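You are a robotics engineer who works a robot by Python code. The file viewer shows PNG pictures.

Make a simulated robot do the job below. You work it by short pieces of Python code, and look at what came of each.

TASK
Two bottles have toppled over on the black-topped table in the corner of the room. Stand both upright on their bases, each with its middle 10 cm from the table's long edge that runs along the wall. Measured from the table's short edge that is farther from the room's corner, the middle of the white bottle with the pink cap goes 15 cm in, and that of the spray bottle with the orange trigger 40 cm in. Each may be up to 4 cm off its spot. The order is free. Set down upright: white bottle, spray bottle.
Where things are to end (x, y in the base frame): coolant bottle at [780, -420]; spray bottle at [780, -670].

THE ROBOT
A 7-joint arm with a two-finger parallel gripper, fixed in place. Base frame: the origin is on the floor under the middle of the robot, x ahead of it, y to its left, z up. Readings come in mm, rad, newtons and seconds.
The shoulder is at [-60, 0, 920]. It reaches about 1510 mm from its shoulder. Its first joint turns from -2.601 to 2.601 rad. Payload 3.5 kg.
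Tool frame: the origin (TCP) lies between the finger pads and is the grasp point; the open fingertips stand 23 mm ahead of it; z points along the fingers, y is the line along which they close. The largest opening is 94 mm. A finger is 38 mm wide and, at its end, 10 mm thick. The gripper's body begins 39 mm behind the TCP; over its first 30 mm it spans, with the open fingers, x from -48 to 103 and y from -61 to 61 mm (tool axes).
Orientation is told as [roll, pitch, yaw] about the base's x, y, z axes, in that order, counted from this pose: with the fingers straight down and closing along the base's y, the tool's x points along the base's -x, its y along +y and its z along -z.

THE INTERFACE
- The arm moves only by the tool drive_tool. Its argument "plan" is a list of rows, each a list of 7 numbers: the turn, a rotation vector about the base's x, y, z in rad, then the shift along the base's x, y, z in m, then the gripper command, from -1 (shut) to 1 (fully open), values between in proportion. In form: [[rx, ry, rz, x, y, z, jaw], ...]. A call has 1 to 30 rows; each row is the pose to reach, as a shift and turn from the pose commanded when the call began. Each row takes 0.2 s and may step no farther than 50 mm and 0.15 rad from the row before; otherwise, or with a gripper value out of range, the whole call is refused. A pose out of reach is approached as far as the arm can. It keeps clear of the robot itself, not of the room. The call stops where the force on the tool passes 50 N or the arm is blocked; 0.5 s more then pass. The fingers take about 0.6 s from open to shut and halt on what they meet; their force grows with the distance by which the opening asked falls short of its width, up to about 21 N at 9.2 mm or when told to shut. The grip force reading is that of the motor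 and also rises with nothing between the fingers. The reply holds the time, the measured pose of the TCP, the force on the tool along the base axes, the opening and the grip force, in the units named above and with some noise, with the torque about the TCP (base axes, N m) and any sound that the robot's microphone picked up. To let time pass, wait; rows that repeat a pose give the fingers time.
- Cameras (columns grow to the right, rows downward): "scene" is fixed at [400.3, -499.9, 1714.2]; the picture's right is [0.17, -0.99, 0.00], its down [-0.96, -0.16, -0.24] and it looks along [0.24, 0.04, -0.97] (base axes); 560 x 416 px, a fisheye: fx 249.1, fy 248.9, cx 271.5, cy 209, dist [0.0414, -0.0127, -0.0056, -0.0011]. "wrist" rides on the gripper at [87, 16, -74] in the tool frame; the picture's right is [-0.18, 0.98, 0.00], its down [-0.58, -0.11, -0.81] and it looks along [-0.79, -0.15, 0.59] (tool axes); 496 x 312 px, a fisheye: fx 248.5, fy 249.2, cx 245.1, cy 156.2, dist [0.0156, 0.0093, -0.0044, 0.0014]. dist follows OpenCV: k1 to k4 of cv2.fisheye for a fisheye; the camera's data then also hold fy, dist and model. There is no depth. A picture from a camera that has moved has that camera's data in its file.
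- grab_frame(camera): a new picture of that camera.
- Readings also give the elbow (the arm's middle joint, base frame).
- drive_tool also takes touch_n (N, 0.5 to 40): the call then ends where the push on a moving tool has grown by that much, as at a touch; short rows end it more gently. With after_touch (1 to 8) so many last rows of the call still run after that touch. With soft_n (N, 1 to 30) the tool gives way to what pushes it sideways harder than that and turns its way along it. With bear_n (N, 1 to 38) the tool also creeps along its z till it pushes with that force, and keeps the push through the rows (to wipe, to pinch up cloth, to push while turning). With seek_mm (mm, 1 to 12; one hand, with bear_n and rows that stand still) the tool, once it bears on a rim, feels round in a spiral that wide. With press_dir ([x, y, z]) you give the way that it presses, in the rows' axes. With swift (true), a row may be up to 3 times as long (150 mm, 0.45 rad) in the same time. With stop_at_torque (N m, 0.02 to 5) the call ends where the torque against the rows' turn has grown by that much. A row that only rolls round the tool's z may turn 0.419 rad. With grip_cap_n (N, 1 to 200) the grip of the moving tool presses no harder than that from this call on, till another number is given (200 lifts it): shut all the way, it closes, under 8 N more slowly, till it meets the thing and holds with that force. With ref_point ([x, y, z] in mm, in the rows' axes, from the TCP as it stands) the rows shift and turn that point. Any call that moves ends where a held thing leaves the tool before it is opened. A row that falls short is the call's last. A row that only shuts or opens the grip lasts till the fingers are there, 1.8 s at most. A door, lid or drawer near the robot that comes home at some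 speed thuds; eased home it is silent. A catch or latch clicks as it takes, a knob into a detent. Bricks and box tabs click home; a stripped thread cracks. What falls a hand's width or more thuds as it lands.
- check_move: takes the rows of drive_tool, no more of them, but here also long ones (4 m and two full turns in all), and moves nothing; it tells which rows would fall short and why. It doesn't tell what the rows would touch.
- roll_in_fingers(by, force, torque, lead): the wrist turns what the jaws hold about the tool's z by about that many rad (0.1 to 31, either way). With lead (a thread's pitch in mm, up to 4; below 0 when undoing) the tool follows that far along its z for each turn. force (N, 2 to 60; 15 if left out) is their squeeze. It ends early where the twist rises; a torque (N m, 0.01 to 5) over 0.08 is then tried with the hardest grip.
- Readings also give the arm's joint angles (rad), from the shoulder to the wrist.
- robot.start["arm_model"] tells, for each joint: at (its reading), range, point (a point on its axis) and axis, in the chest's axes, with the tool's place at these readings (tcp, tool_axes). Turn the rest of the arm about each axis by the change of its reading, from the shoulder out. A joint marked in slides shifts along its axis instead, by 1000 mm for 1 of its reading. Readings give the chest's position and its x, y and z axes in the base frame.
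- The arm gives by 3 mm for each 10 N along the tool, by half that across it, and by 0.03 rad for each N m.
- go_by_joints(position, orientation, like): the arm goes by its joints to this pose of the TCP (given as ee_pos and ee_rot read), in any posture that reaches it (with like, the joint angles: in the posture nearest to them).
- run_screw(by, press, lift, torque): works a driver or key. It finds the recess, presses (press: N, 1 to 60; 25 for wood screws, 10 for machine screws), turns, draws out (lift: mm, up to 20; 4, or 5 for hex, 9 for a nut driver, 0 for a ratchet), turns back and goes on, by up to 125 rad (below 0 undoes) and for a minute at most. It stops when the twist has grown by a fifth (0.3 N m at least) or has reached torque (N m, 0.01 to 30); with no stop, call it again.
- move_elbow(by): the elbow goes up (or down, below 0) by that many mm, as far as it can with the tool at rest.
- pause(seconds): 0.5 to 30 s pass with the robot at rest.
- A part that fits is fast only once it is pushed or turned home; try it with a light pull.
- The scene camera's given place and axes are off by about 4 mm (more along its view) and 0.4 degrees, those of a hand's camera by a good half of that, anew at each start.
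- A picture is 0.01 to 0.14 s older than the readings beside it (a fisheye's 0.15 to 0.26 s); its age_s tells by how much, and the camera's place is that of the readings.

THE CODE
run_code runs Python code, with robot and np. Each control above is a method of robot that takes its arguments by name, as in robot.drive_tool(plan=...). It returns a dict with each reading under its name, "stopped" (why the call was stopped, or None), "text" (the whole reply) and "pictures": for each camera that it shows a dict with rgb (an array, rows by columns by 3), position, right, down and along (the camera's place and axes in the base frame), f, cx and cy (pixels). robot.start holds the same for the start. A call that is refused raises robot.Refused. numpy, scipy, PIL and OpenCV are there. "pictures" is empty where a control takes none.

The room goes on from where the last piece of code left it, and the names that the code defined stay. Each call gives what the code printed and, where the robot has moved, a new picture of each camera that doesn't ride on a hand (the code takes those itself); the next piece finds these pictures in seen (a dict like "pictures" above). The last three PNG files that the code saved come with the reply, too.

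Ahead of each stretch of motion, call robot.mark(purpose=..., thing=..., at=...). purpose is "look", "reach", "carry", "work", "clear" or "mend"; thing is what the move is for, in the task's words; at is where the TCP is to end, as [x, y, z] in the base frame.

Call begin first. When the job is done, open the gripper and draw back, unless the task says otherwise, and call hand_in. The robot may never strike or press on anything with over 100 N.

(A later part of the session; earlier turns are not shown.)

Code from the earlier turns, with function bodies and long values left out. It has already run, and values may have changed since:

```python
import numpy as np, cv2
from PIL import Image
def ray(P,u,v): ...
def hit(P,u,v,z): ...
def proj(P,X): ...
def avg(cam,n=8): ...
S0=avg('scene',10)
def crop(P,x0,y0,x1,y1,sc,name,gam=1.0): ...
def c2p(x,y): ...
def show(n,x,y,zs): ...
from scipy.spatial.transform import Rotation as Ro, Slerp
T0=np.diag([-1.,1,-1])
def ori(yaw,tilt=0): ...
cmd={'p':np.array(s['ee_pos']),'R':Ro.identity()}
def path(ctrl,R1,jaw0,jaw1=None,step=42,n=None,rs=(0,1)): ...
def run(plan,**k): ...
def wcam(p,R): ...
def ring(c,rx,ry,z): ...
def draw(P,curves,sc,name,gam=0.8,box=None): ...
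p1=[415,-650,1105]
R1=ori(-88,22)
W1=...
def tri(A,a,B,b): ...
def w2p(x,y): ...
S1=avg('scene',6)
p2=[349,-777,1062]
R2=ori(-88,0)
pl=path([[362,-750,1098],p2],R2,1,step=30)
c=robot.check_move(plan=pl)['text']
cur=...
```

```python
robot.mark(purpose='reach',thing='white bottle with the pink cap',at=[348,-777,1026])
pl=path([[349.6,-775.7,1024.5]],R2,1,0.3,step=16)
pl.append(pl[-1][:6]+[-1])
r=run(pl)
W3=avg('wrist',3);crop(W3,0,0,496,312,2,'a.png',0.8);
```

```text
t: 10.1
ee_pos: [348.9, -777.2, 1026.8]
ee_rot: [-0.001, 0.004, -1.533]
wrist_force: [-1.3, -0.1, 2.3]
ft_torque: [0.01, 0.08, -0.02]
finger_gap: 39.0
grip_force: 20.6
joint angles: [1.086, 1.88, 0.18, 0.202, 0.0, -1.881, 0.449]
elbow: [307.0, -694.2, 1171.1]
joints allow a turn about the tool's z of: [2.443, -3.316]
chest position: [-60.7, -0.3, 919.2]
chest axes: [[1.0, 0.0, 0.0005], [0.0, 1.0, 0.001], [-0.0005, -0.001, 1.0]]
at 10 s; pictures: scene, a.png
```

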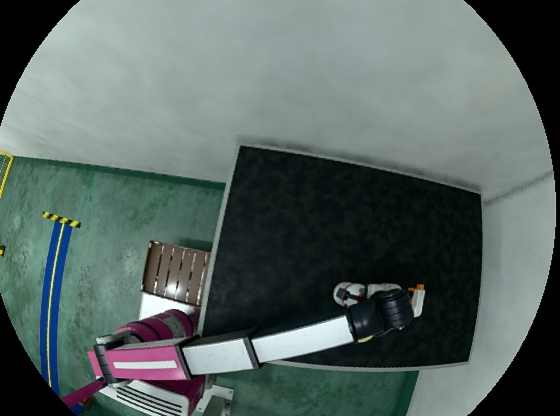

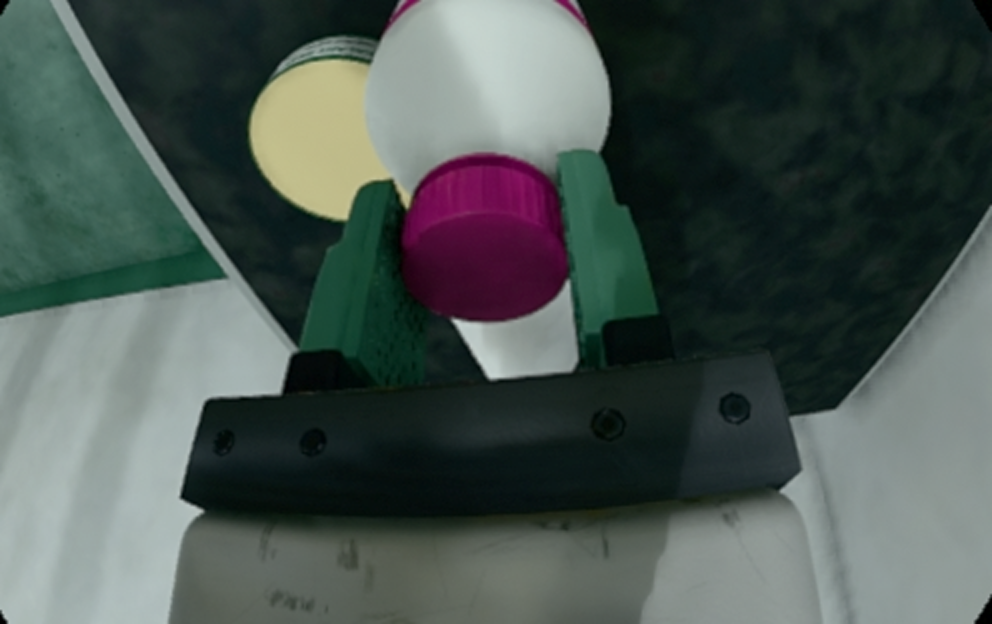

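```python
robot.mark(purpose='carry',thing='white bottle with the pink cap',at=[780,-420,1027])
zg=cmd['p'][2]
pl=path([cmd['p']+[0,0,28],cmd['p']+[14,12,40]],R2,-1,step=14)
r=run(pl)
W4=avg('wrist',3);crop(W4,0,0,496,312,2,'a.png',0.8);
```

```text
t: 11.6
ee_pos: [362.3, -763.8, 1065.9]
ee_rot: [0.001, 0.004, -1.533]
wrist_force: [0.0, -0.7, -5.6]
ft_torque: [-0.01, 0.0, -0.01]
finger_gap: 39.0
grip_force: 20.9
joint angles: [1.065, 1.922, 0.183, 0.206, 0.002, -1.925, 0.469]
elbow: [316.3, -681.6, 1204.8]
joints allow a turn about the tool's z of: [2.443, -0.175]
chest position: [-60.6, -0.4, 919.1]
chest axes: [[1.0, -0.0001, 0.0004], [0.0001, 1.0, 0.0012], [-0.0004, -0.0012, 1.0]]
at 12 s; pictures: scene, a.png
```

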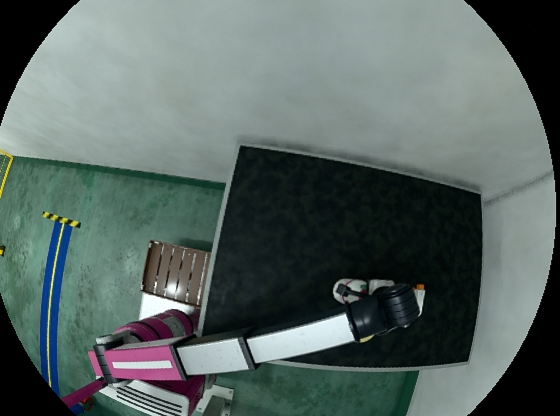

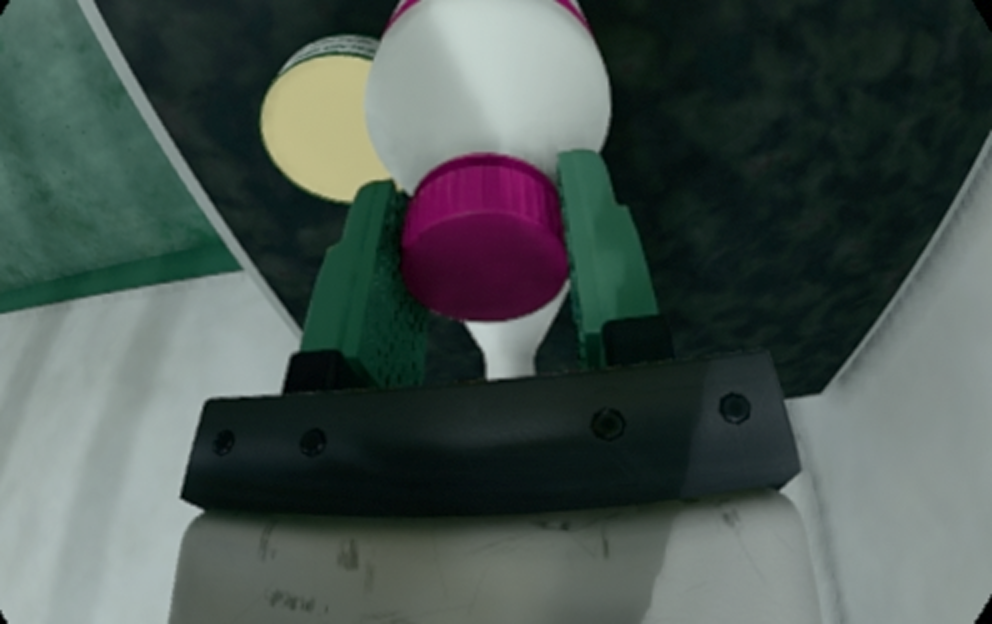

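```python
robot.mark(purpose='carry',thing='white bottle with the pink cap',at=[780,-420,1027])
pl=path([[700,-485,zg+45],[781,-419,zg+50],[781,-419,zg+7]],R2,-1,step=36)
c=robot.check_move(plan=pl)['text'];print(len(pl),c)
if 'every row' in c:
    r=run(pl)
    if not r['stopped'] and r['wrist_force'][2]<-4:
        r=run([[0,0,0,0,0,-0.0015*i,-1] for i in range(1,10)],touch_n=4.5)
W5=avg('wrist',3);crop(W5,0,0,496,312,2,'a.png',0.8);
```

```text
18 every row is in reach
t: 16.3
ee_pos: [779.3, -421.9, 1034.9]
ee_rot: [0.001, 0.004, -1.533]
wrist_force: [0.3, 0.5, -5.5]
ft_torque: [-0.02, 0.03, -0.03]
finger_gap: 39.0
grip_force: 20.8
joint angles: [0.466, 1.868, 0.211, 0.23, 0.003, -1.868, 1.07]
elbow: [694.6, -379.1, 1179.2]
joints allow a turn about the tool's z of: [1.92, -4.014]
chest position: [-60.3, 0.1, 919.2]
chest axes: [[1.0, 0.0, 0.0001], [0.0, 1.0, 0.0006], [-0.0001, -0.0006, 1.0]]
t: 18.4
ee_pos: [780.2, -420.3, 1025.9]
ee_rot: [0.001, 0.004, -1.532]
wrist_force: [0.4, 1.0, -4.8]
ft_torque: [-0.03, -0.01, 0.0]
finger_gap: 39.0
grip_force: 20.6
joint angles: [0.464, 1.861, 0.209, 0.23, 0.003, -1.861, 1.07]
elbow: [693.8, -377.7, 1170.5]
joints allow a turn about the tool's z of: [1.92, -4.014]
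chest position: [-60.3, 0.1, 919.2]
chest axes: [[1.0, 0.0, 0.0001], [0.0, 1.0, 0.0006], [-0.0001, -0.0006, 1.0]]
stopped in row 8: the force on the tool changed by as much as was asked; the commanded pose now lies on the row's line, as far along as the tool got
at 18 s; pictures: scene, a.png
```

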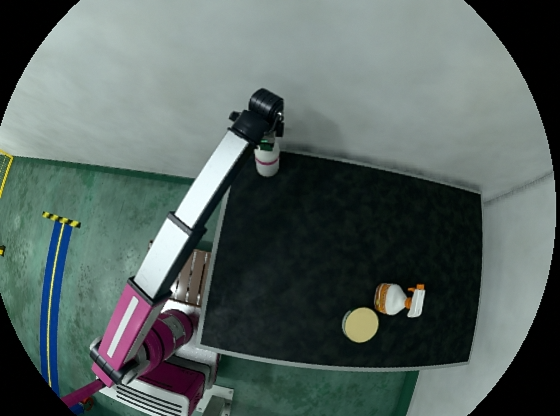

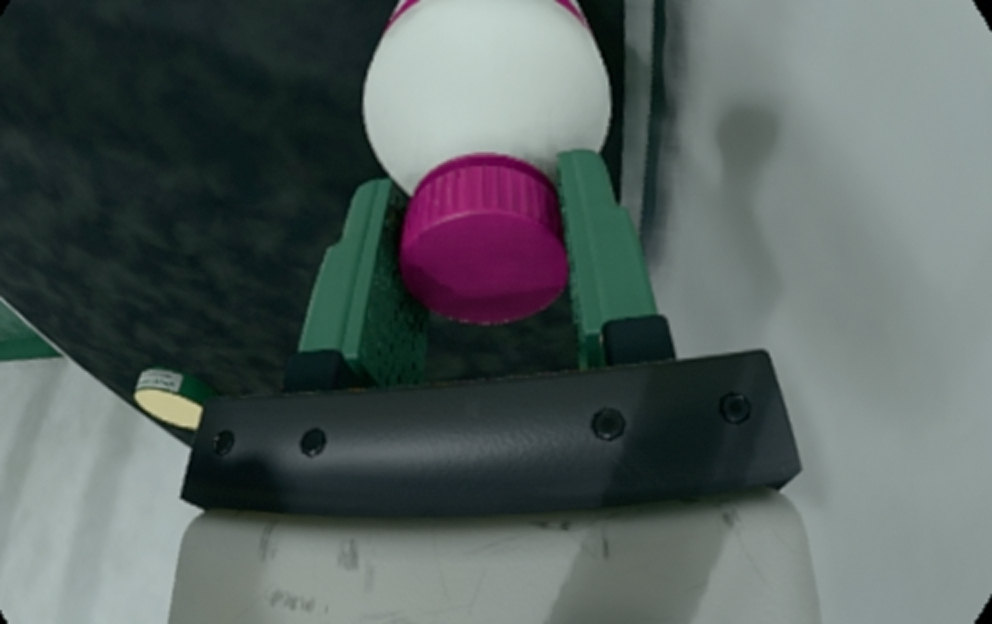

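```python
cmd['p']=np.array([781,-419,1024.8]);cmd['R']=R2
for n,q in dict(ridgeF=(1170,242),ridgeB=(1120,535)).items(): print(n,hit(S0,*c2p(*q),1074).round(1))
robot.mark(purpose='clear',thing='white bottle with the pink cap',at=[780,-420,1068])
pl=[[0,0,0,0,0,0,0.6]]+path([cmd['p']+[0,0,42]],R2,0.6,step=22)
r=run(pl)
p3=[347.5,-928,1118];R3=ori(1,0)
pl=path([[740,-465,1125],[370,-900,1140],p3],R3,0.6)
c=robot.check_move(plan=pl)['text'];print(len(pl),c)
if 'every row' in c and not r['stopped']:
    robot.mark(purpose='reach',thing='spray bottle with the orange trigger',at=[347,-929,1060])
    r=run(pl)
    W6=avg('wrist',6)
    crop(W6,0,0,496,312,2.5,'b.png',0.9)
    def fingers(r):
        g=r['finger_gap']/2;M=Ro.from_euler('xyz',r['ee_rot']).as_matrix()@T0
        return [np.array(r['ee_pos'])+np.array([[19,y,-20],[19,y,23],[-19,y,23],[-19,y,-20]])@M.T for y in(g,-g)]
    draw(W6,fingers(r)+[np.array([[315,-929,1075],[347,-929,1075],[390,-929,1075]]),np.array([[347,-945,1075],[347,-913,1075]]),ring((347,-929),55,30,910)],2.5,'a.png',0.9)
```

```text
ridgeF [ 396.8 -932.1 1074. ]
ridgeB [ 326.4 -929.  1074. ]
t: 19.9
ee_pos: [779.8, -420.1, 1067.0]
ee_rot: [0.001, 0.004, -1.532]
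wrist_force: [-0.2, 0.3, -0.3]
ft_torque: [-0.02, 0.0, 0.02]
finger_gap: 75.1
grip_force: 0.0
joint angles: [0.464, 1.901, 0.216, 0.237, 0.005, -1.901, 1.07]
elbow: [696.4, -377.8, 1209.8]
joints allow a turn about the tool's z of: [1.92, -0.873]
chest position: [-60.4, 0.2, 919.2]
chest axes: [[1.0, 0.0, 0.0002], [0.0, 1.0, 0.0005], [-0.0002, -0.0005, 1.0]]
19 would fall short: row 7, 8, 9, 10, 11, 12, 13, 14, 15, 16, 17, 18, 19 (row 7: the arm would meet the robot's body; short by 11.0 mm and 0.017 rad; another posture of the arm reaches the last pose)
at 20 s; pictures: scene
```

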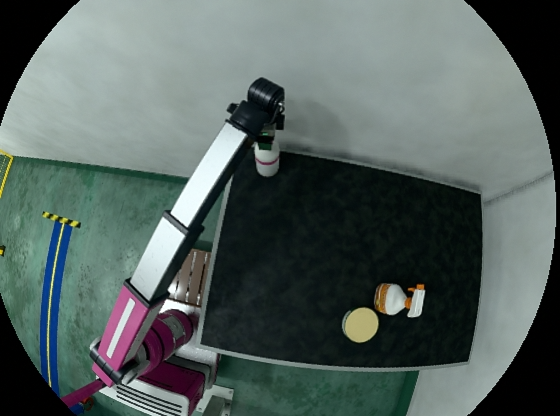

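```python
def lean(pl,deg):
    out=[];N=len(pl)
    for i,row in enumerate(pl):
        p=cmd['p']+1000*np.array(row[3:6]);az=np.arctan2(p[1],p[0]+60)
        ax=np.array([np.sin(az),-np.cos(az),0])
        a=np.radians(deg)*np.sin(np.pi*(i+1)/N)**2
        out.append(list(map(float,(Ro.from_rotvec(ax*a)*Ro.from_rotvec(row[:3])).as_rotvec()))+row[3:])
    return out
for ctrl in ([[420,-845,1132],p3],):
  for dg in (0,4,6,8,10):
    pl=lean(path(ctrl,R3,0.6),dg)
    print(dg,len(pl),robot.check_move(plan=pl)['text'])
# the rest of the job, as long rows
def rowto(p,R,j): return list(map(float,np.r_[(R*cmd['R'].inv()).as_rotvec(),(np.array(p)-cmd['p'])/1000,j]))
rest=[rowto([347,-929,1058],R3,0.6),rowto([360,-920,1098],R3,0.6),rowto([560,-800,1100],R3,0.6),rowto([780,-670,1098],R3,0.6),rowto([780,-670,1058],R3,0.6),rowto([780,-670,1125],R3,0.6)]
print(robot.check_move(plan=lean(path(ctrl,R3,0.6),8)+rest)['text'])
```

```text
0 19 would fall short: row 7, 8, 9, 10, 11, 12, 13, 14, 15, 16, 17, 18, 19 (row 7: the arm would meet the robot's body; short by 7.0 mm and 0.017 rad; another posture of the arm reaches the last pose)
4 19 would fall short: row 12, 13, 14, 15, 16, 17, 18, 19 (row 12: the arm would meet the robot's body; short by 14.0 mm and 0.035 rad; another posture of the arm reaches the last pose)
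6 19 every row is in reach
8 19 every row is in reach
10 19 every row is in reach
every row is in reach
at 20 s; pictures: scene
```

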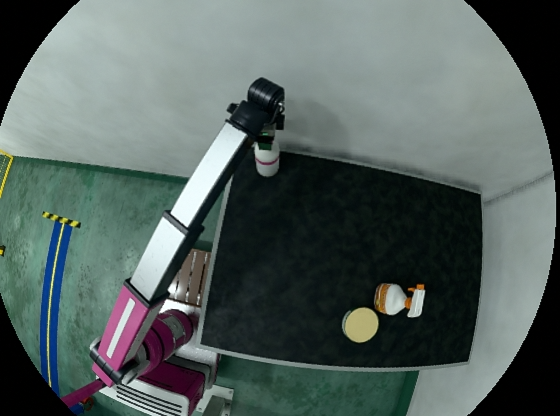

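```python
pl=lean(path(ctrl,R3,0.6),8)
robot.mark(purpose='reach',thing='spray bottle with the orange trigger',at=[347,-929,1060])
r=run(pl)
W6=avg('wrist',6)
crop(W6,150,20,350,220,5,'b.png',1.0)
def fingers(r):
    g=r['finger_gap']/2;M=Ro.from_euler('xyz',r['ee_rot']).as_matrix()@T0
    return [np.array(r['ee_pos'])+np.array([[19,y,-20],[19,y,23],[-19,y,23],[-19,y,-20]])@M.T for y in(g,-g)]
draw(W6,fingers(r)+[np.array([[315,-929,1075],[347,-929,1075],[390,-929,1075]]),np.array([[347,-945,1075],[347,-913,1075]]),ring((347,-929),55,30,910)],2.5,'a.png',0.9)
```

```text
t: 24.7
ee_pos: [348.1, -928.8, 1119.6]
ee_rot: [-0.003, -0.006, 0.018]
wrist_force: [-0.4, -0.1, 0.1]
ft_torque: [-0.01, -0.02, 0.01]
finger_gap: 75.1
grip_force: 0.0
joint angles: [1.157, 1.923, 0.262, 0.278, 0.003, -1.918, -1.175]
elbow: [308.6, -844.3, 1257.5]
joints allow a turn about the tool's z of: [0.349, -1.745]
chest position: [-60.6, -0.5, 919.2]
chest axes: [[1.0, -0.0001, 0.0005], [0.0001, 1.0, 0.0013], [-0.0005, -0.0013, 1.0]]
at 25 s; pictures: scene, b.png, a.png
```

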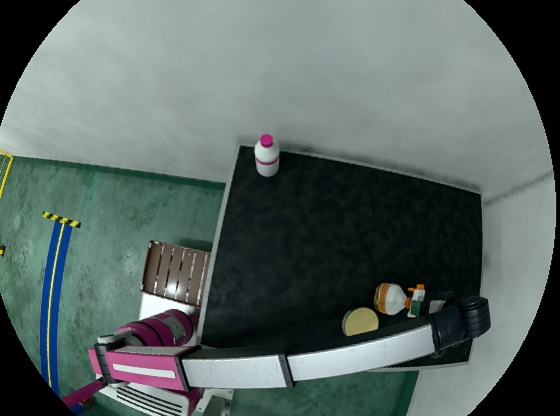

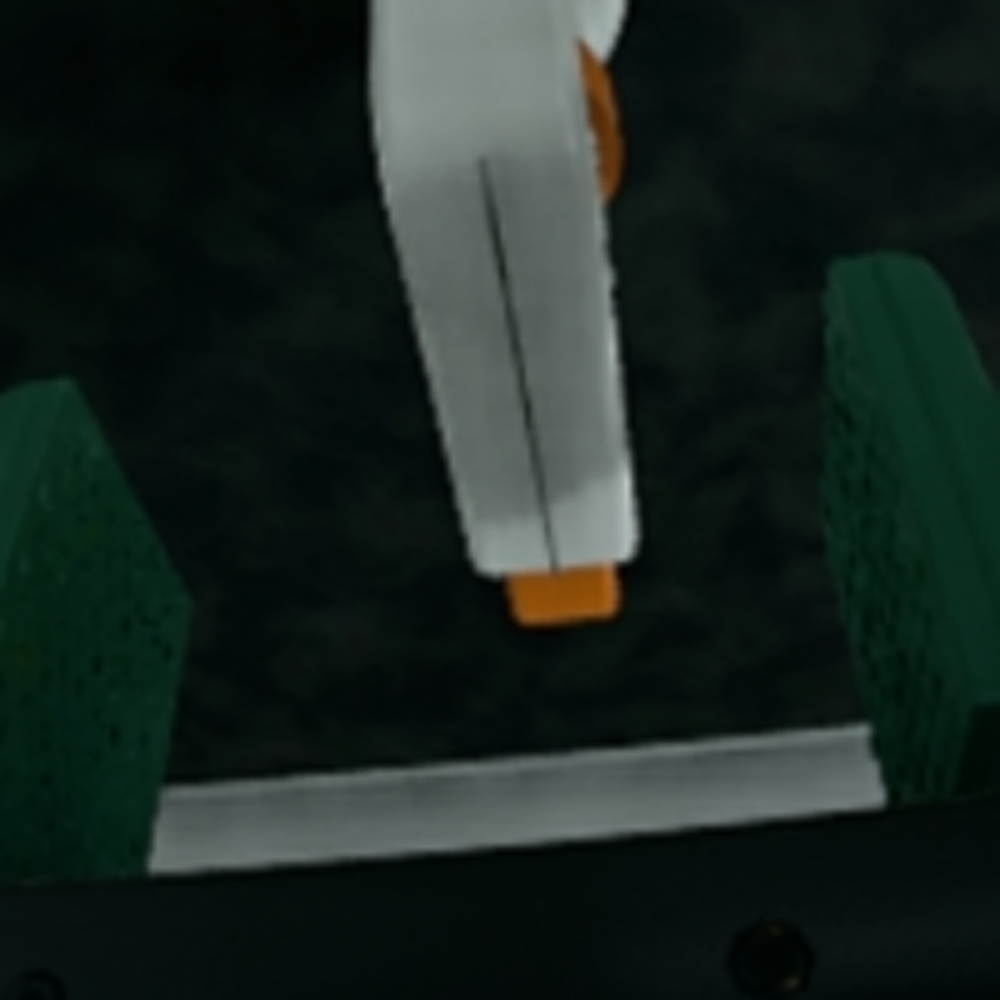

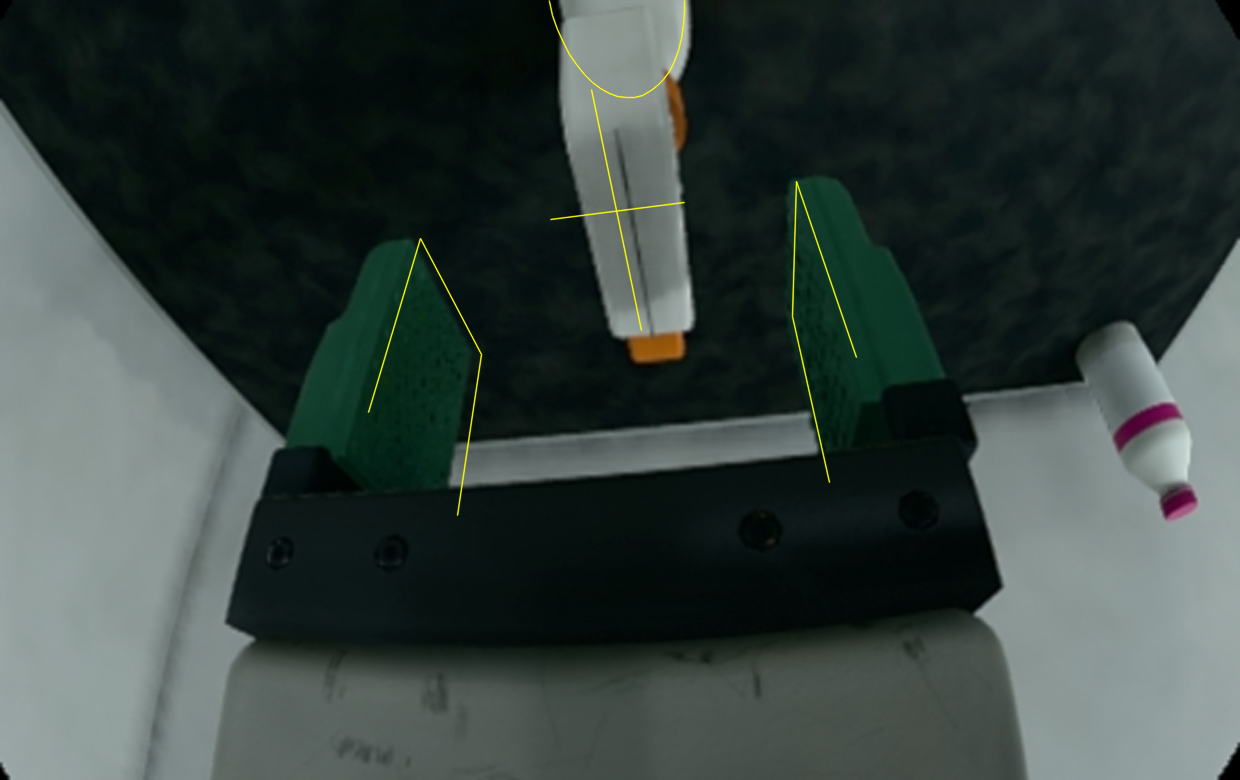

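```python
def v2p(x,y): return (150+x/5-.5,20+y/5-.5)
print('front top',tri(W6,v2p(555,570),W1,w2p(568,894)))
print('rear top',tri(W6,v2p(482,160),W1,w2p(370,901)))
for q in[(555,570),(482,160),(472,560),(637,545),(430,400),(622,380)]:print(q,hit(W6,*v2p(*q),1077).round(1))
def ony(P,uv,y): d=ray(P,*uv);return (P['position']+d*(y-P['position'][1])/d[1]).round(1)
print('head bottom',ony(W1,w2p(432,798),-915),'collar top',ony(W1,w2p(430,762),-911),'collar L/R',ony(W1,w2p(381,740),-927),ony(W1,w2p(480,735),-927),'trigger',ony(W1,w2p(533,800),-927))
print(cmd)
```

```text
front top (array([ 389.9, -925.8, 1077.5]), array([ 388.9, -925.5, 1076.5]))
rear top (array([ 326.4, -925.7, 1073.7]), array([ 325.2, -925.2, 1073. ]))
(555, 570) [ 390.5 -925.8 1077. ]
(482, 160) [ 324.5 -925.4 1077. ]
(472, 560) [ 386.5 -937.  1077. ]
(637, 545) [ 387.  -913.9 1077. ]
(430, 400) [ 356.6 -937.1 1077. ]
(622, 380) [ 357.1 -913.6 1077. ]
head bottom [ 349.4 -915.  1043.9] collar top [ 350.2 -911.  1033.3] collar L/R [ 330.8 -927.  1019.2] [ 364.1 -927.  1021.3] trigger [ 379.9 -927.  1044.8]
{'p': array([ 347.5, -928. , 1118. ]), 'R': Rotation.from_matrix(array([[ 9.99847695e-01, -1.74524064e-02, -8.41939058e-34],
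                            [ 1.74524064e-02,  9.99847695e-01,  1.91734833e-33],
                            [ 8.08348484e-34, -1.93175017e-33,  1.00000000e+00]]))}
at 25 s; pictures: none, as the robot has not moved
```

```python
R4=ori(0,0)
robot.mark(purpose='reach',thing='spray bottle with the orange trigger',at=[348,-925,1063])
pl=path([[348,-923.7,1100],[348,-923.7,1061.5]],R4,0.6,0.0,step=18)
pl.append(pl[-1][:6]+[-1])
r=run(pl)
W7=avg('wrist',3);crop(W7,0,0,496,312,2,'a.png',0.8);
```

```text
t: 27.1
ee_pos: [348.3, -924.8, 1060.0]
ee_rot: [0.002, -0.002, 0.001]
wrist_force: [1.5, -0.5, 1.7]
ft_torque: [-0.01, -0.01, 0.02]
finger_gap: 24.0
grip_force: 20.6
joint angles: [1.155, 1.874, 0.25, 0.267, 0.002, -1.873, -1.157]
elbow: [309.8, -836.3, 1206.2]
joints allow a turn about the tool's z of: [4.014, -1.745]
chest position: [-60.6, -0.5, 919.2]
chest axes: [[1.0, 0.0, 0.0004], [0.0, 1.0, 0.0013], [-0.0004, -0.0013, 1.0]]
at 27 s; pictures: scene, a.png
```

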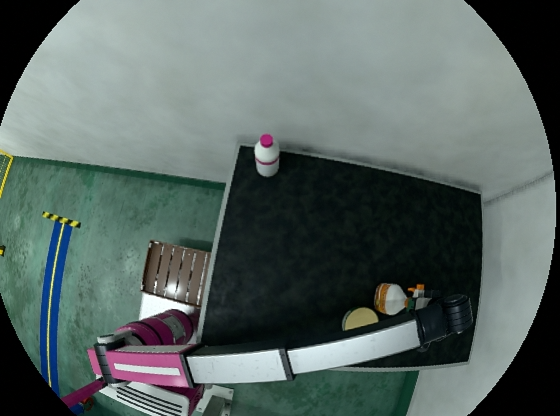

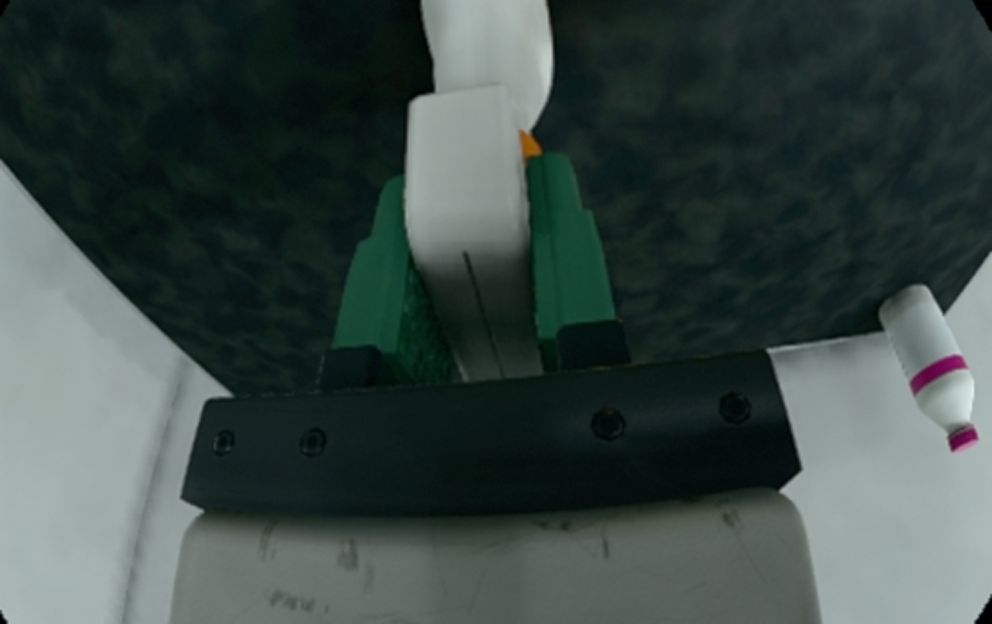

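```python
robot.mark(purpose='carry',thing='spray bottle with the orange trigger',at=[780,-670,1060])
zg=cmd['p'][2];p0=cmd['p'].copy()
pl=path([p0+[0,0,70],p0+[60,10,50],[740,-692,zg+40],[781,-669,zg+55],[781,-669,zg+7]],R4,-1,step=30)
print(np.round(np.array(pl)[:,3:6]*1000))
c=robot.check_move(plan=pl)['text'];print(len(pl),c)
if 'every row' in c:
    r=run(pl)
    W8=avg('wrist',3);crop(W8,0,0,496,312,2,'a.png',0.8)
```

```text
[[  0.   0.   8.]
 [  6.   2.  24.]
 [ 25.  10.  38.]
 [ 50.  23.  44.]
 [ 76.  37.  47.]
 [102.  52.  48.]
 [127.  66.  49.]
 [153.  81.  49.]
 [178.  96.  49.]
 [203. 112.  48.]
 [229. 127.  48.]
 [254. 142.  47.]
 [279. 158.  46.]
 [304. 174.  45.]
 [329. 189.  44.]
 [354. 205.  42.]
 [379. 221.  40.]
 [403. 236.  36.]
 [424. 249.  28.]
 [432. 254.  15.]
 [433. 255.   7.]]
21 every row is in reach
t: 28.9
ee_pos: [474.4, -857.6, 1110.9]
ee_rot: [0.002, 0.0, 0.001]
wrist_force: [0.6, 0.8, -0.4]
ft_torque: [0.02, -0.02, 0.02]
finger_gap: 0.0
grip_force: 16.3
joint angles: [1.012, 1.918, 0.258, 0.274, -0.002, -1.918, -1.014]
elbow: [426.0, -778.1, 1250.9]
joints allow a turn about the tool's z of: [0.349, -1.92]
chest position: [-60.5, -0.4, 919.2]
chest axes: [[1.0, -0.0004, 0.0004], [0.0004, 1.0, 0.0012], [-0.0004, -0.0012, 1.0]]
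stopped in row 8: the held thing left the tool; the commanded pose is now the measured one
at 29 s; pictures: scene, a.png
```

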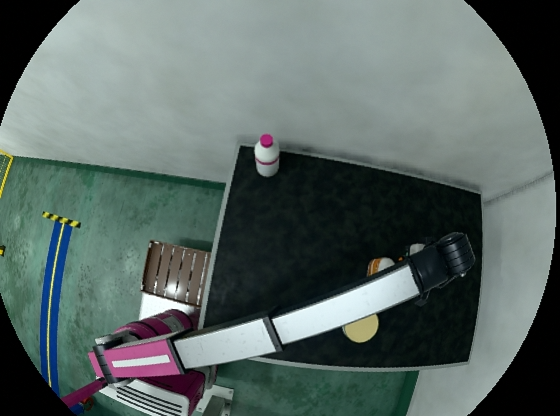

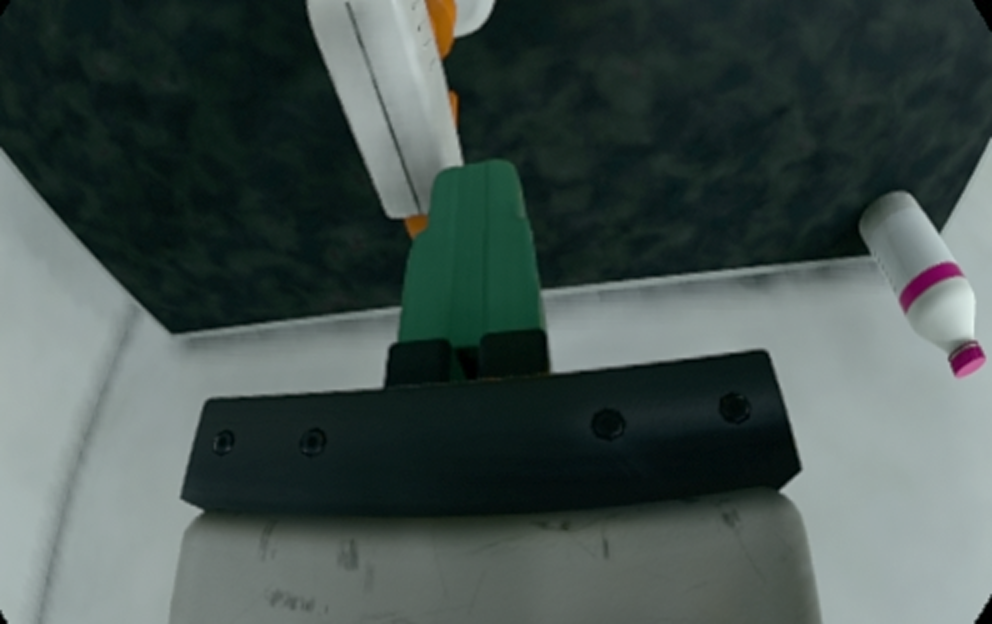

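```python
W9=avg('wrist',6);S2=avg('scene',6)
print(np.abs(W9['rgb'].astype(int)-W8['rgb']).mean())
crop(W9,120,0,300,140,6,'a.png',0.9)
crop(S2,330,220,490,350,7,'b.png',0.7)
crop(W1,190,110,280,190,12,'c.png',1.2)
print(robot.grab_frame(camera='wrist')['text'])
```

```text
2.2019661566032536
taken
at 29 s; pictures: a.png, b.png, c.png
```

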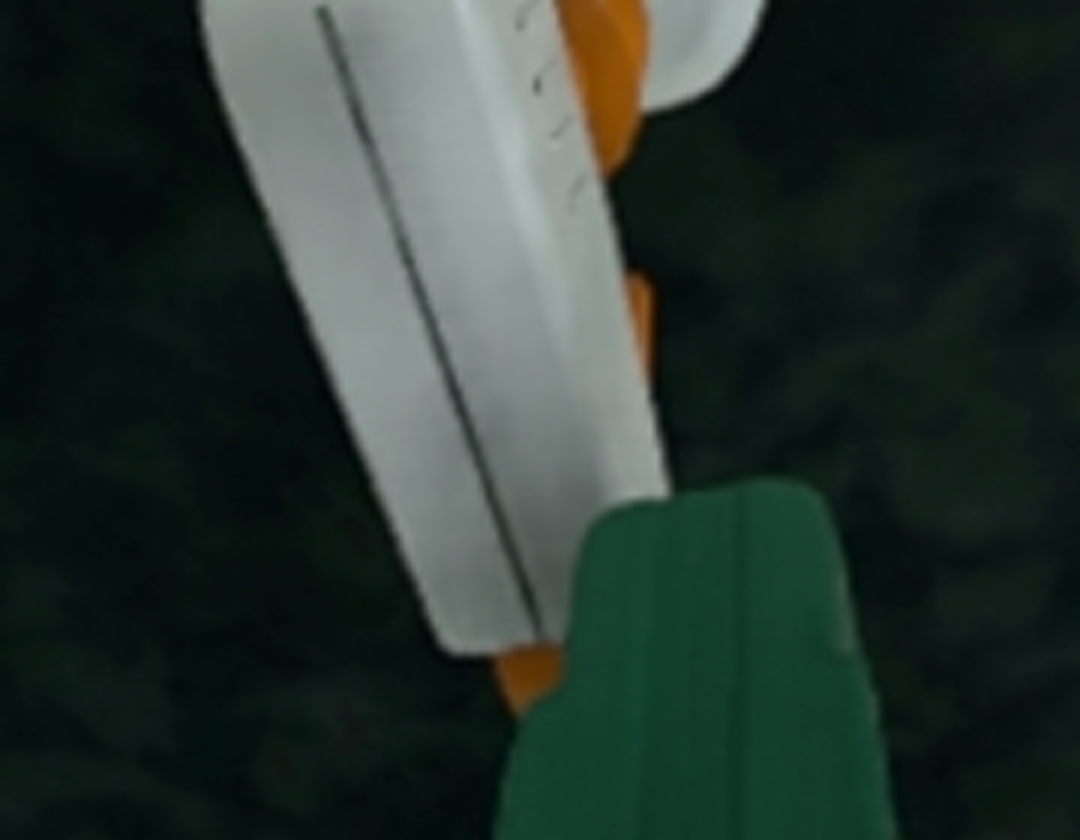

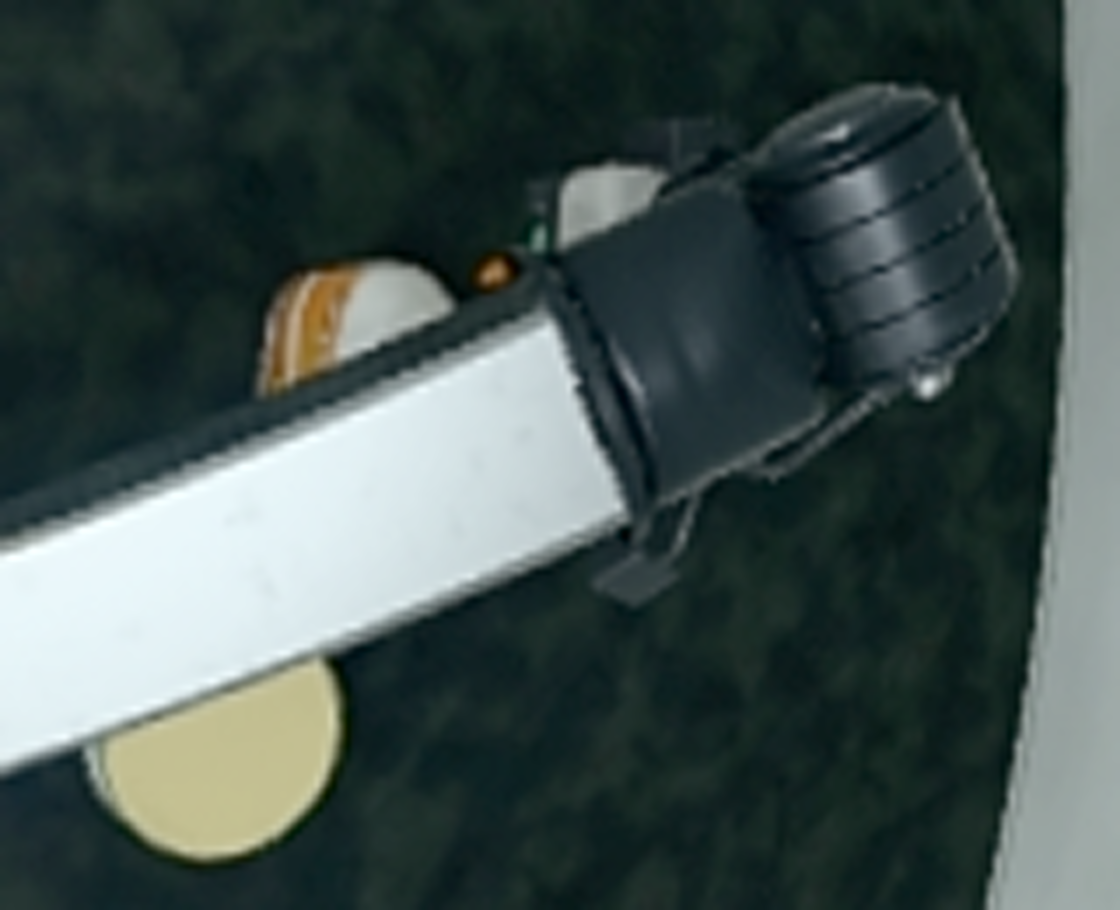

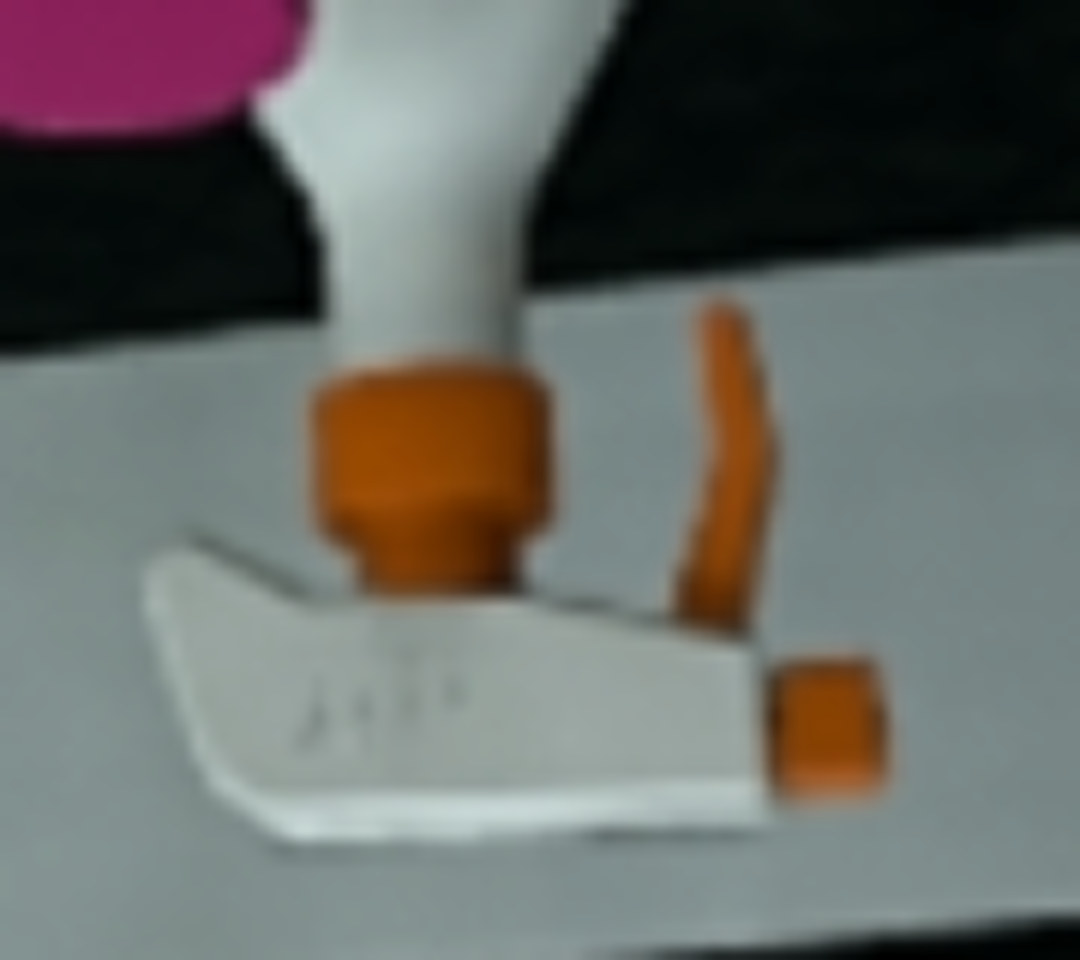

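```python
def u2p(x,y): return (120+x/6-.5,y/6-.5)
a=hit(W9,*u2p(322,8),1077);b=hit(W9,*u2p(542,644),1077)
d=(b-a)/np.linalg.norm(b-a);yaw=np.degrees(np.arctan2(d[1],d[0]))
ax=a+23*d
print(a,b,np.linalg.norm(b-a),yaw,ax)
print('trigger tip',tri(S2,(330+488/7-.5,220+272/7-.5),W9,u2p(630,278)),'expected',ax+42*d)
print('tin now/before',hit(S2,330+205/7-.5,220+860/7-.5,860),hit(S0,*c2p(415,876),860))
draw(W9,[ring(ax,16.5,16.5,1033),ring(ax,16.5,16.5,1012)],5,'a.png',0.9,(120,0,300,140))
draw(W6,[ring((347.5,-925.6),16.5,16.5,1033),ring((347.5,-925.6),16.5,16.5,1012)],5,'b.png',0.9,(160,0,340,160))
print(cmd['p'])
```

```text
[ 414.63083484 -878.65477556 1077.        ] [ 480.54044528 -880.16360033 1077.        ] 65.9268784363675 -1.311405027819489 [ 437.62481053 -879.18116132 1077.        ]
trigger tip (array([ 485.9, -881.2, 1006.1]), array([ 481.1, -875.9, 1002.7])) expected [ 479.61380961 -880.14238748 1077.        ]
tin now/before [ 185.77969919 -846.87918774  860.        ] [ 185.31354555 -848.11502879  860.        ]
[ 474.4 -857.6 1110.9]
at 29 s; pictures: a.png, b.png
```

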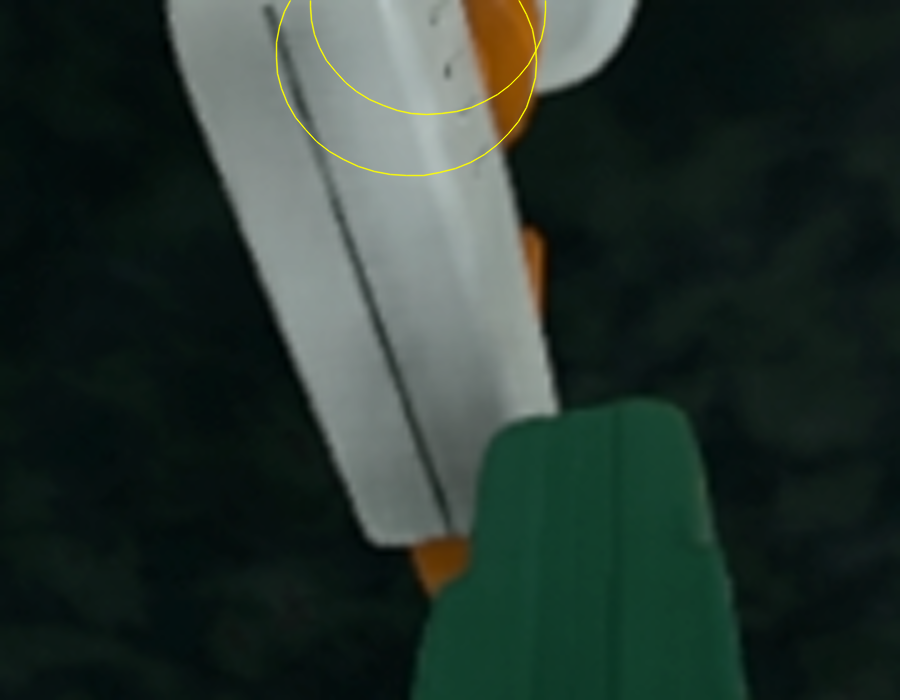

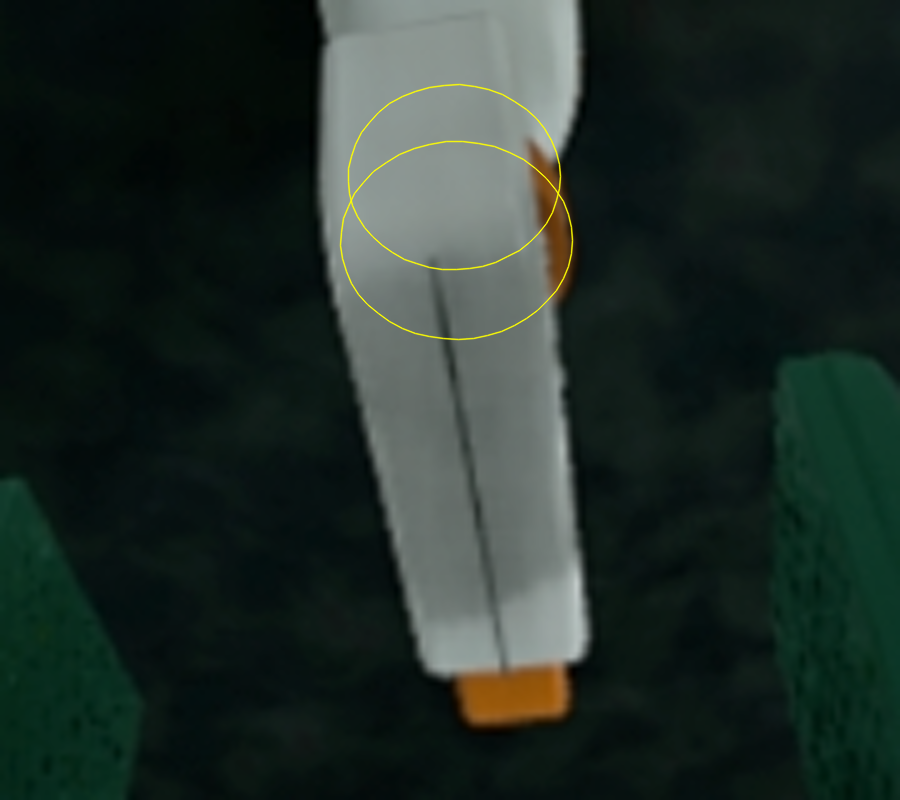

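```python
R5=ori(-1.2,0)
robot.mark(purpose='mend',thing='spray bottle with the orange trigger',at=[438,-878,1060])
pl=path([[438,-878,1110]],R5,0.3,step=16)
r=run(pl)
if r['finger_gap']>55 and not r['stopped']:
    off=np.array(r['ee_pos'])-cmd['p'];print(off)
    pl=path([[438-off[0]*.5,-878.2-off[1]*.5,1060.5]],R5,0.3,0.0,step=18)
    pl.append(pl[-1][:6]+[-1])
    r=run(pl,grip_cap_n=200)
    WA=avg('wrist',4);rg=r;zg=cmd['p'][2]
    if 21<r['finger_gap']<27 and not r['stopped']:
        r=run([[0,0,0,0,0,z/1000,-1] for z in(1.5,4,7.5,11,14,15,15,15,15)])
        WB=avg('wrist',4)
        Image.fromarray(np.hstack([crop(WA,160,0,320,200,4,None,0.8),crop(WB,160,0,320,200,4,None,0.8)])).save('a.png')
```

```text
t: 29.9
ee_pos: [438.8, -876.8, 1111.3]
ee_rot: [-0.005, -0.004, -0.022]
wrist_force: [-1.3, -0.4, 0.6]
ft_torque: [0.01, 0.0, 0.0]
finger_gap: 60.5
grip_force: 0.1
joint angles: [1.054, 1.918, 0.258, 0.274, 0.002, -1.913, -1.03]
elbow: [391.7, -791.8, 1250.5]
joints allow a turn about the tool's z of: [0.349, -1.92]
chest position: [-60.6, -0.5, 919.2]
chest axes: [[1.0, 0.0002, 0.0004], [-0.0002, 1.0, 0.0013], [-0.0004, -0.0013, 1.0]]
[0.8 1.2 1.3]
t: 31.9
ee_pos: [437.6, -879.3, 1061.3]
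ee_rot: [-0.003, 0.0, -0.022]
wrist_force: [-0.1, -0.4, -0.1]
ft_torque: [-0.1, -0.09, 0.03]
finger_gap: 23.8
grip_force: 21.0
joint angles: [1.056, 1.873, 0.251, 0.267, -0.002, -1.871, -1.035]
elbow: [388.7, -795.2, 1204.1]
joints allow a turn about the tool's z of: [4.014, -1.92]
chest position: [-60.6, -0.5, 919.2]
chest axes: [[1.0, 0.0, 0.0004], [0.0, 1.0, 0.0013], [-0.0004, -0.0013, 1.0]]
t: 33.8
ee_pos: [437.0, -878.4, 1074.6]
ee_rot: [-0.001, 0.004, -0.022]
wrist_force: [-0.1, 0.1, -8.3]
mean force: [0.05, 0.12, -7.51]
ft_torque: [0.01, 0.03, 0.0]
finger_gap: 23.8
grip_force: 20.7
joint angles: [1.054, 1.887, 0.253, 0.267, -0.003, -1.887, -1.033]
elbow: [388.5, -794.9, 1217.4]
joints allow a turn about the tool's z of: [0.524, -1.92]
chest position: [-61.7, -1.1, 917.6]
chest axes: [[1.0, 0.0, 0.0003], [0.0, 1.0, 0.0016], [-0.0003, -0.0016, 1.0]]
at 34 s; pictures: scene, a.png
```

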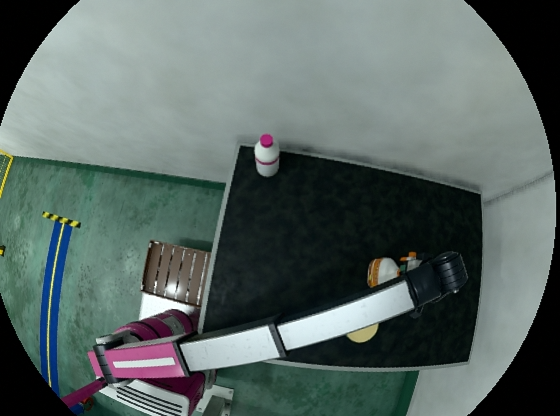

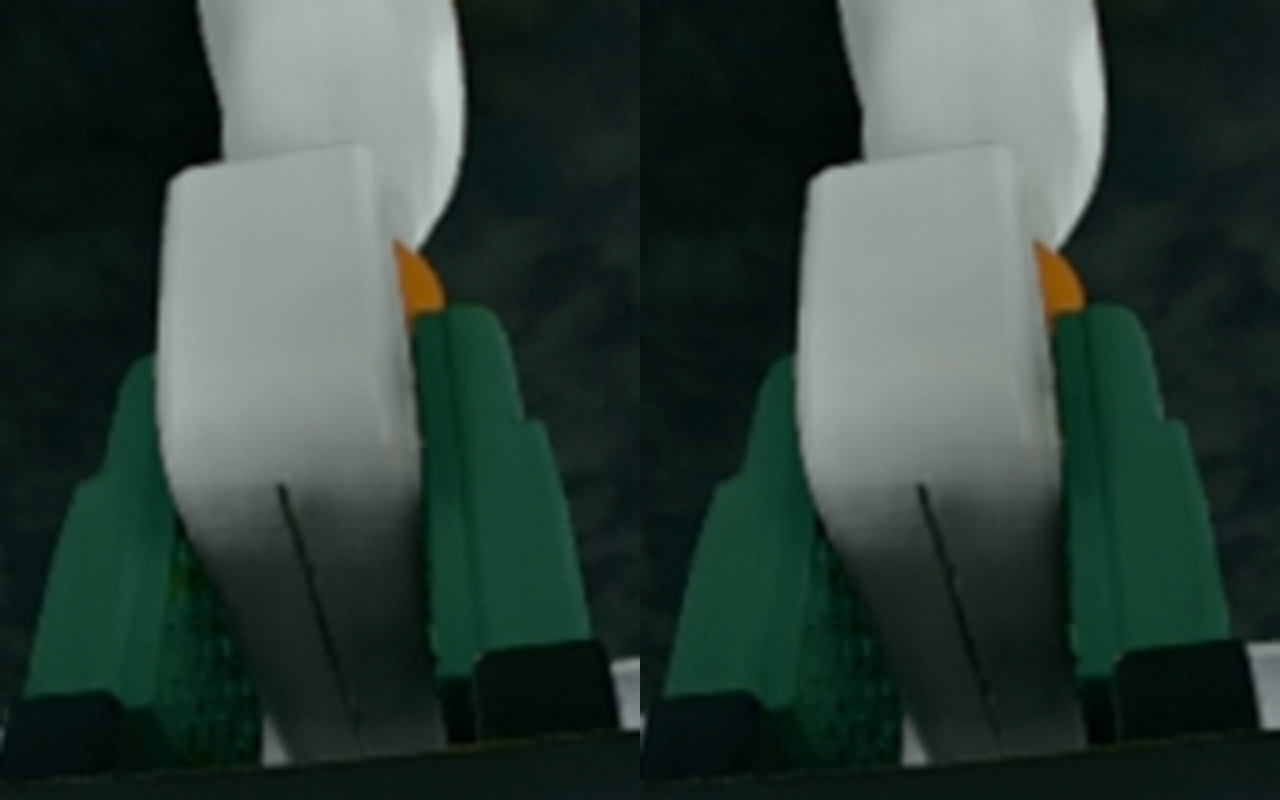

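```python
robot.mark(purpose='carry',thing='spray bottle with the orange trigger',at=[780,-670,1061])
pl=path([[500,-840,zg+20],[770,-676,zg+22],[781,-669.5,zg+10]],R5,-1,step=17)
c=robot.check_move(plan=pl)['text'];print(len(pl),c)
if 'every row' in c:
    r=run(pl)
    if not r['stopped'] and r['wrist_force'][2]<-5.5:
        r=run([[0,0,0,0,0,-0.0015*i,-1] for i in range(1,12)],touch_n=6.5)
    WC=avg('wrist',4)
    Image.fromarray(np.hstack([crop(WA,160,0,320,200,4,None,0.8),crop(WC,160,0,320,200,4,None,0.8)])).save('a.png')
```

```text
27 every row is in reach
t: 39.5
ee_pos: [781.2, -668.8, 1071.0]
ee_rot: [-0.001, 0.004, -0.022]
wrist_force: [0.1, 0.2, -8.5]
ft_torque: [-0.05, 0.02, 0.04]
finger_gap: 23.8
grip_force: 21.1
joint angles: [0.67, 1.864, 0.284, 0.298, -0.003, -1.866, -0.649]
elbow: [706.6, -609.3, 1214.1]
joints allow a turn about the tool's z of: [3.665, -2.269]
chest position: [-61.4, -0.7, 917.7]
chest axes: [[1.0, 0.0, 0.0], [0.0, 1.0, 0.0012], [0.0, -0.0012, 1.0]]
t: 42.1
ee_pos: [779.7, -668.5, 1060.4]
ee_rot: [-0.001, 0.004, -0.022]
wrist_force: [-0.4, -0.3, -6.6]
ft_torque: [-0.02, 0.01, -0.05]
finger_gap: 23.8
grip_force: 21.4
joint angles: [0.672, 1.855, 0.283, 0.297, -0.003, -1.857, -0.651]
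elbow: [706.0, -607.9, 1208.4]
joints allow a turn about the tool's z of: [3.665, -2.269]
chest position: [-61.4, -0.7, 917.7]
chest axes: [[1.0, 0.0, 0.0], [0.0, 1.0, 0.0012], [0.0, -0.0012, 1.0]]
stopped in row 10: the force on the tool changed by as much as was asked; the commanded pose now lies on the row's line, as far along as the tool got
at 42 s; pictures: scene, a.png
```

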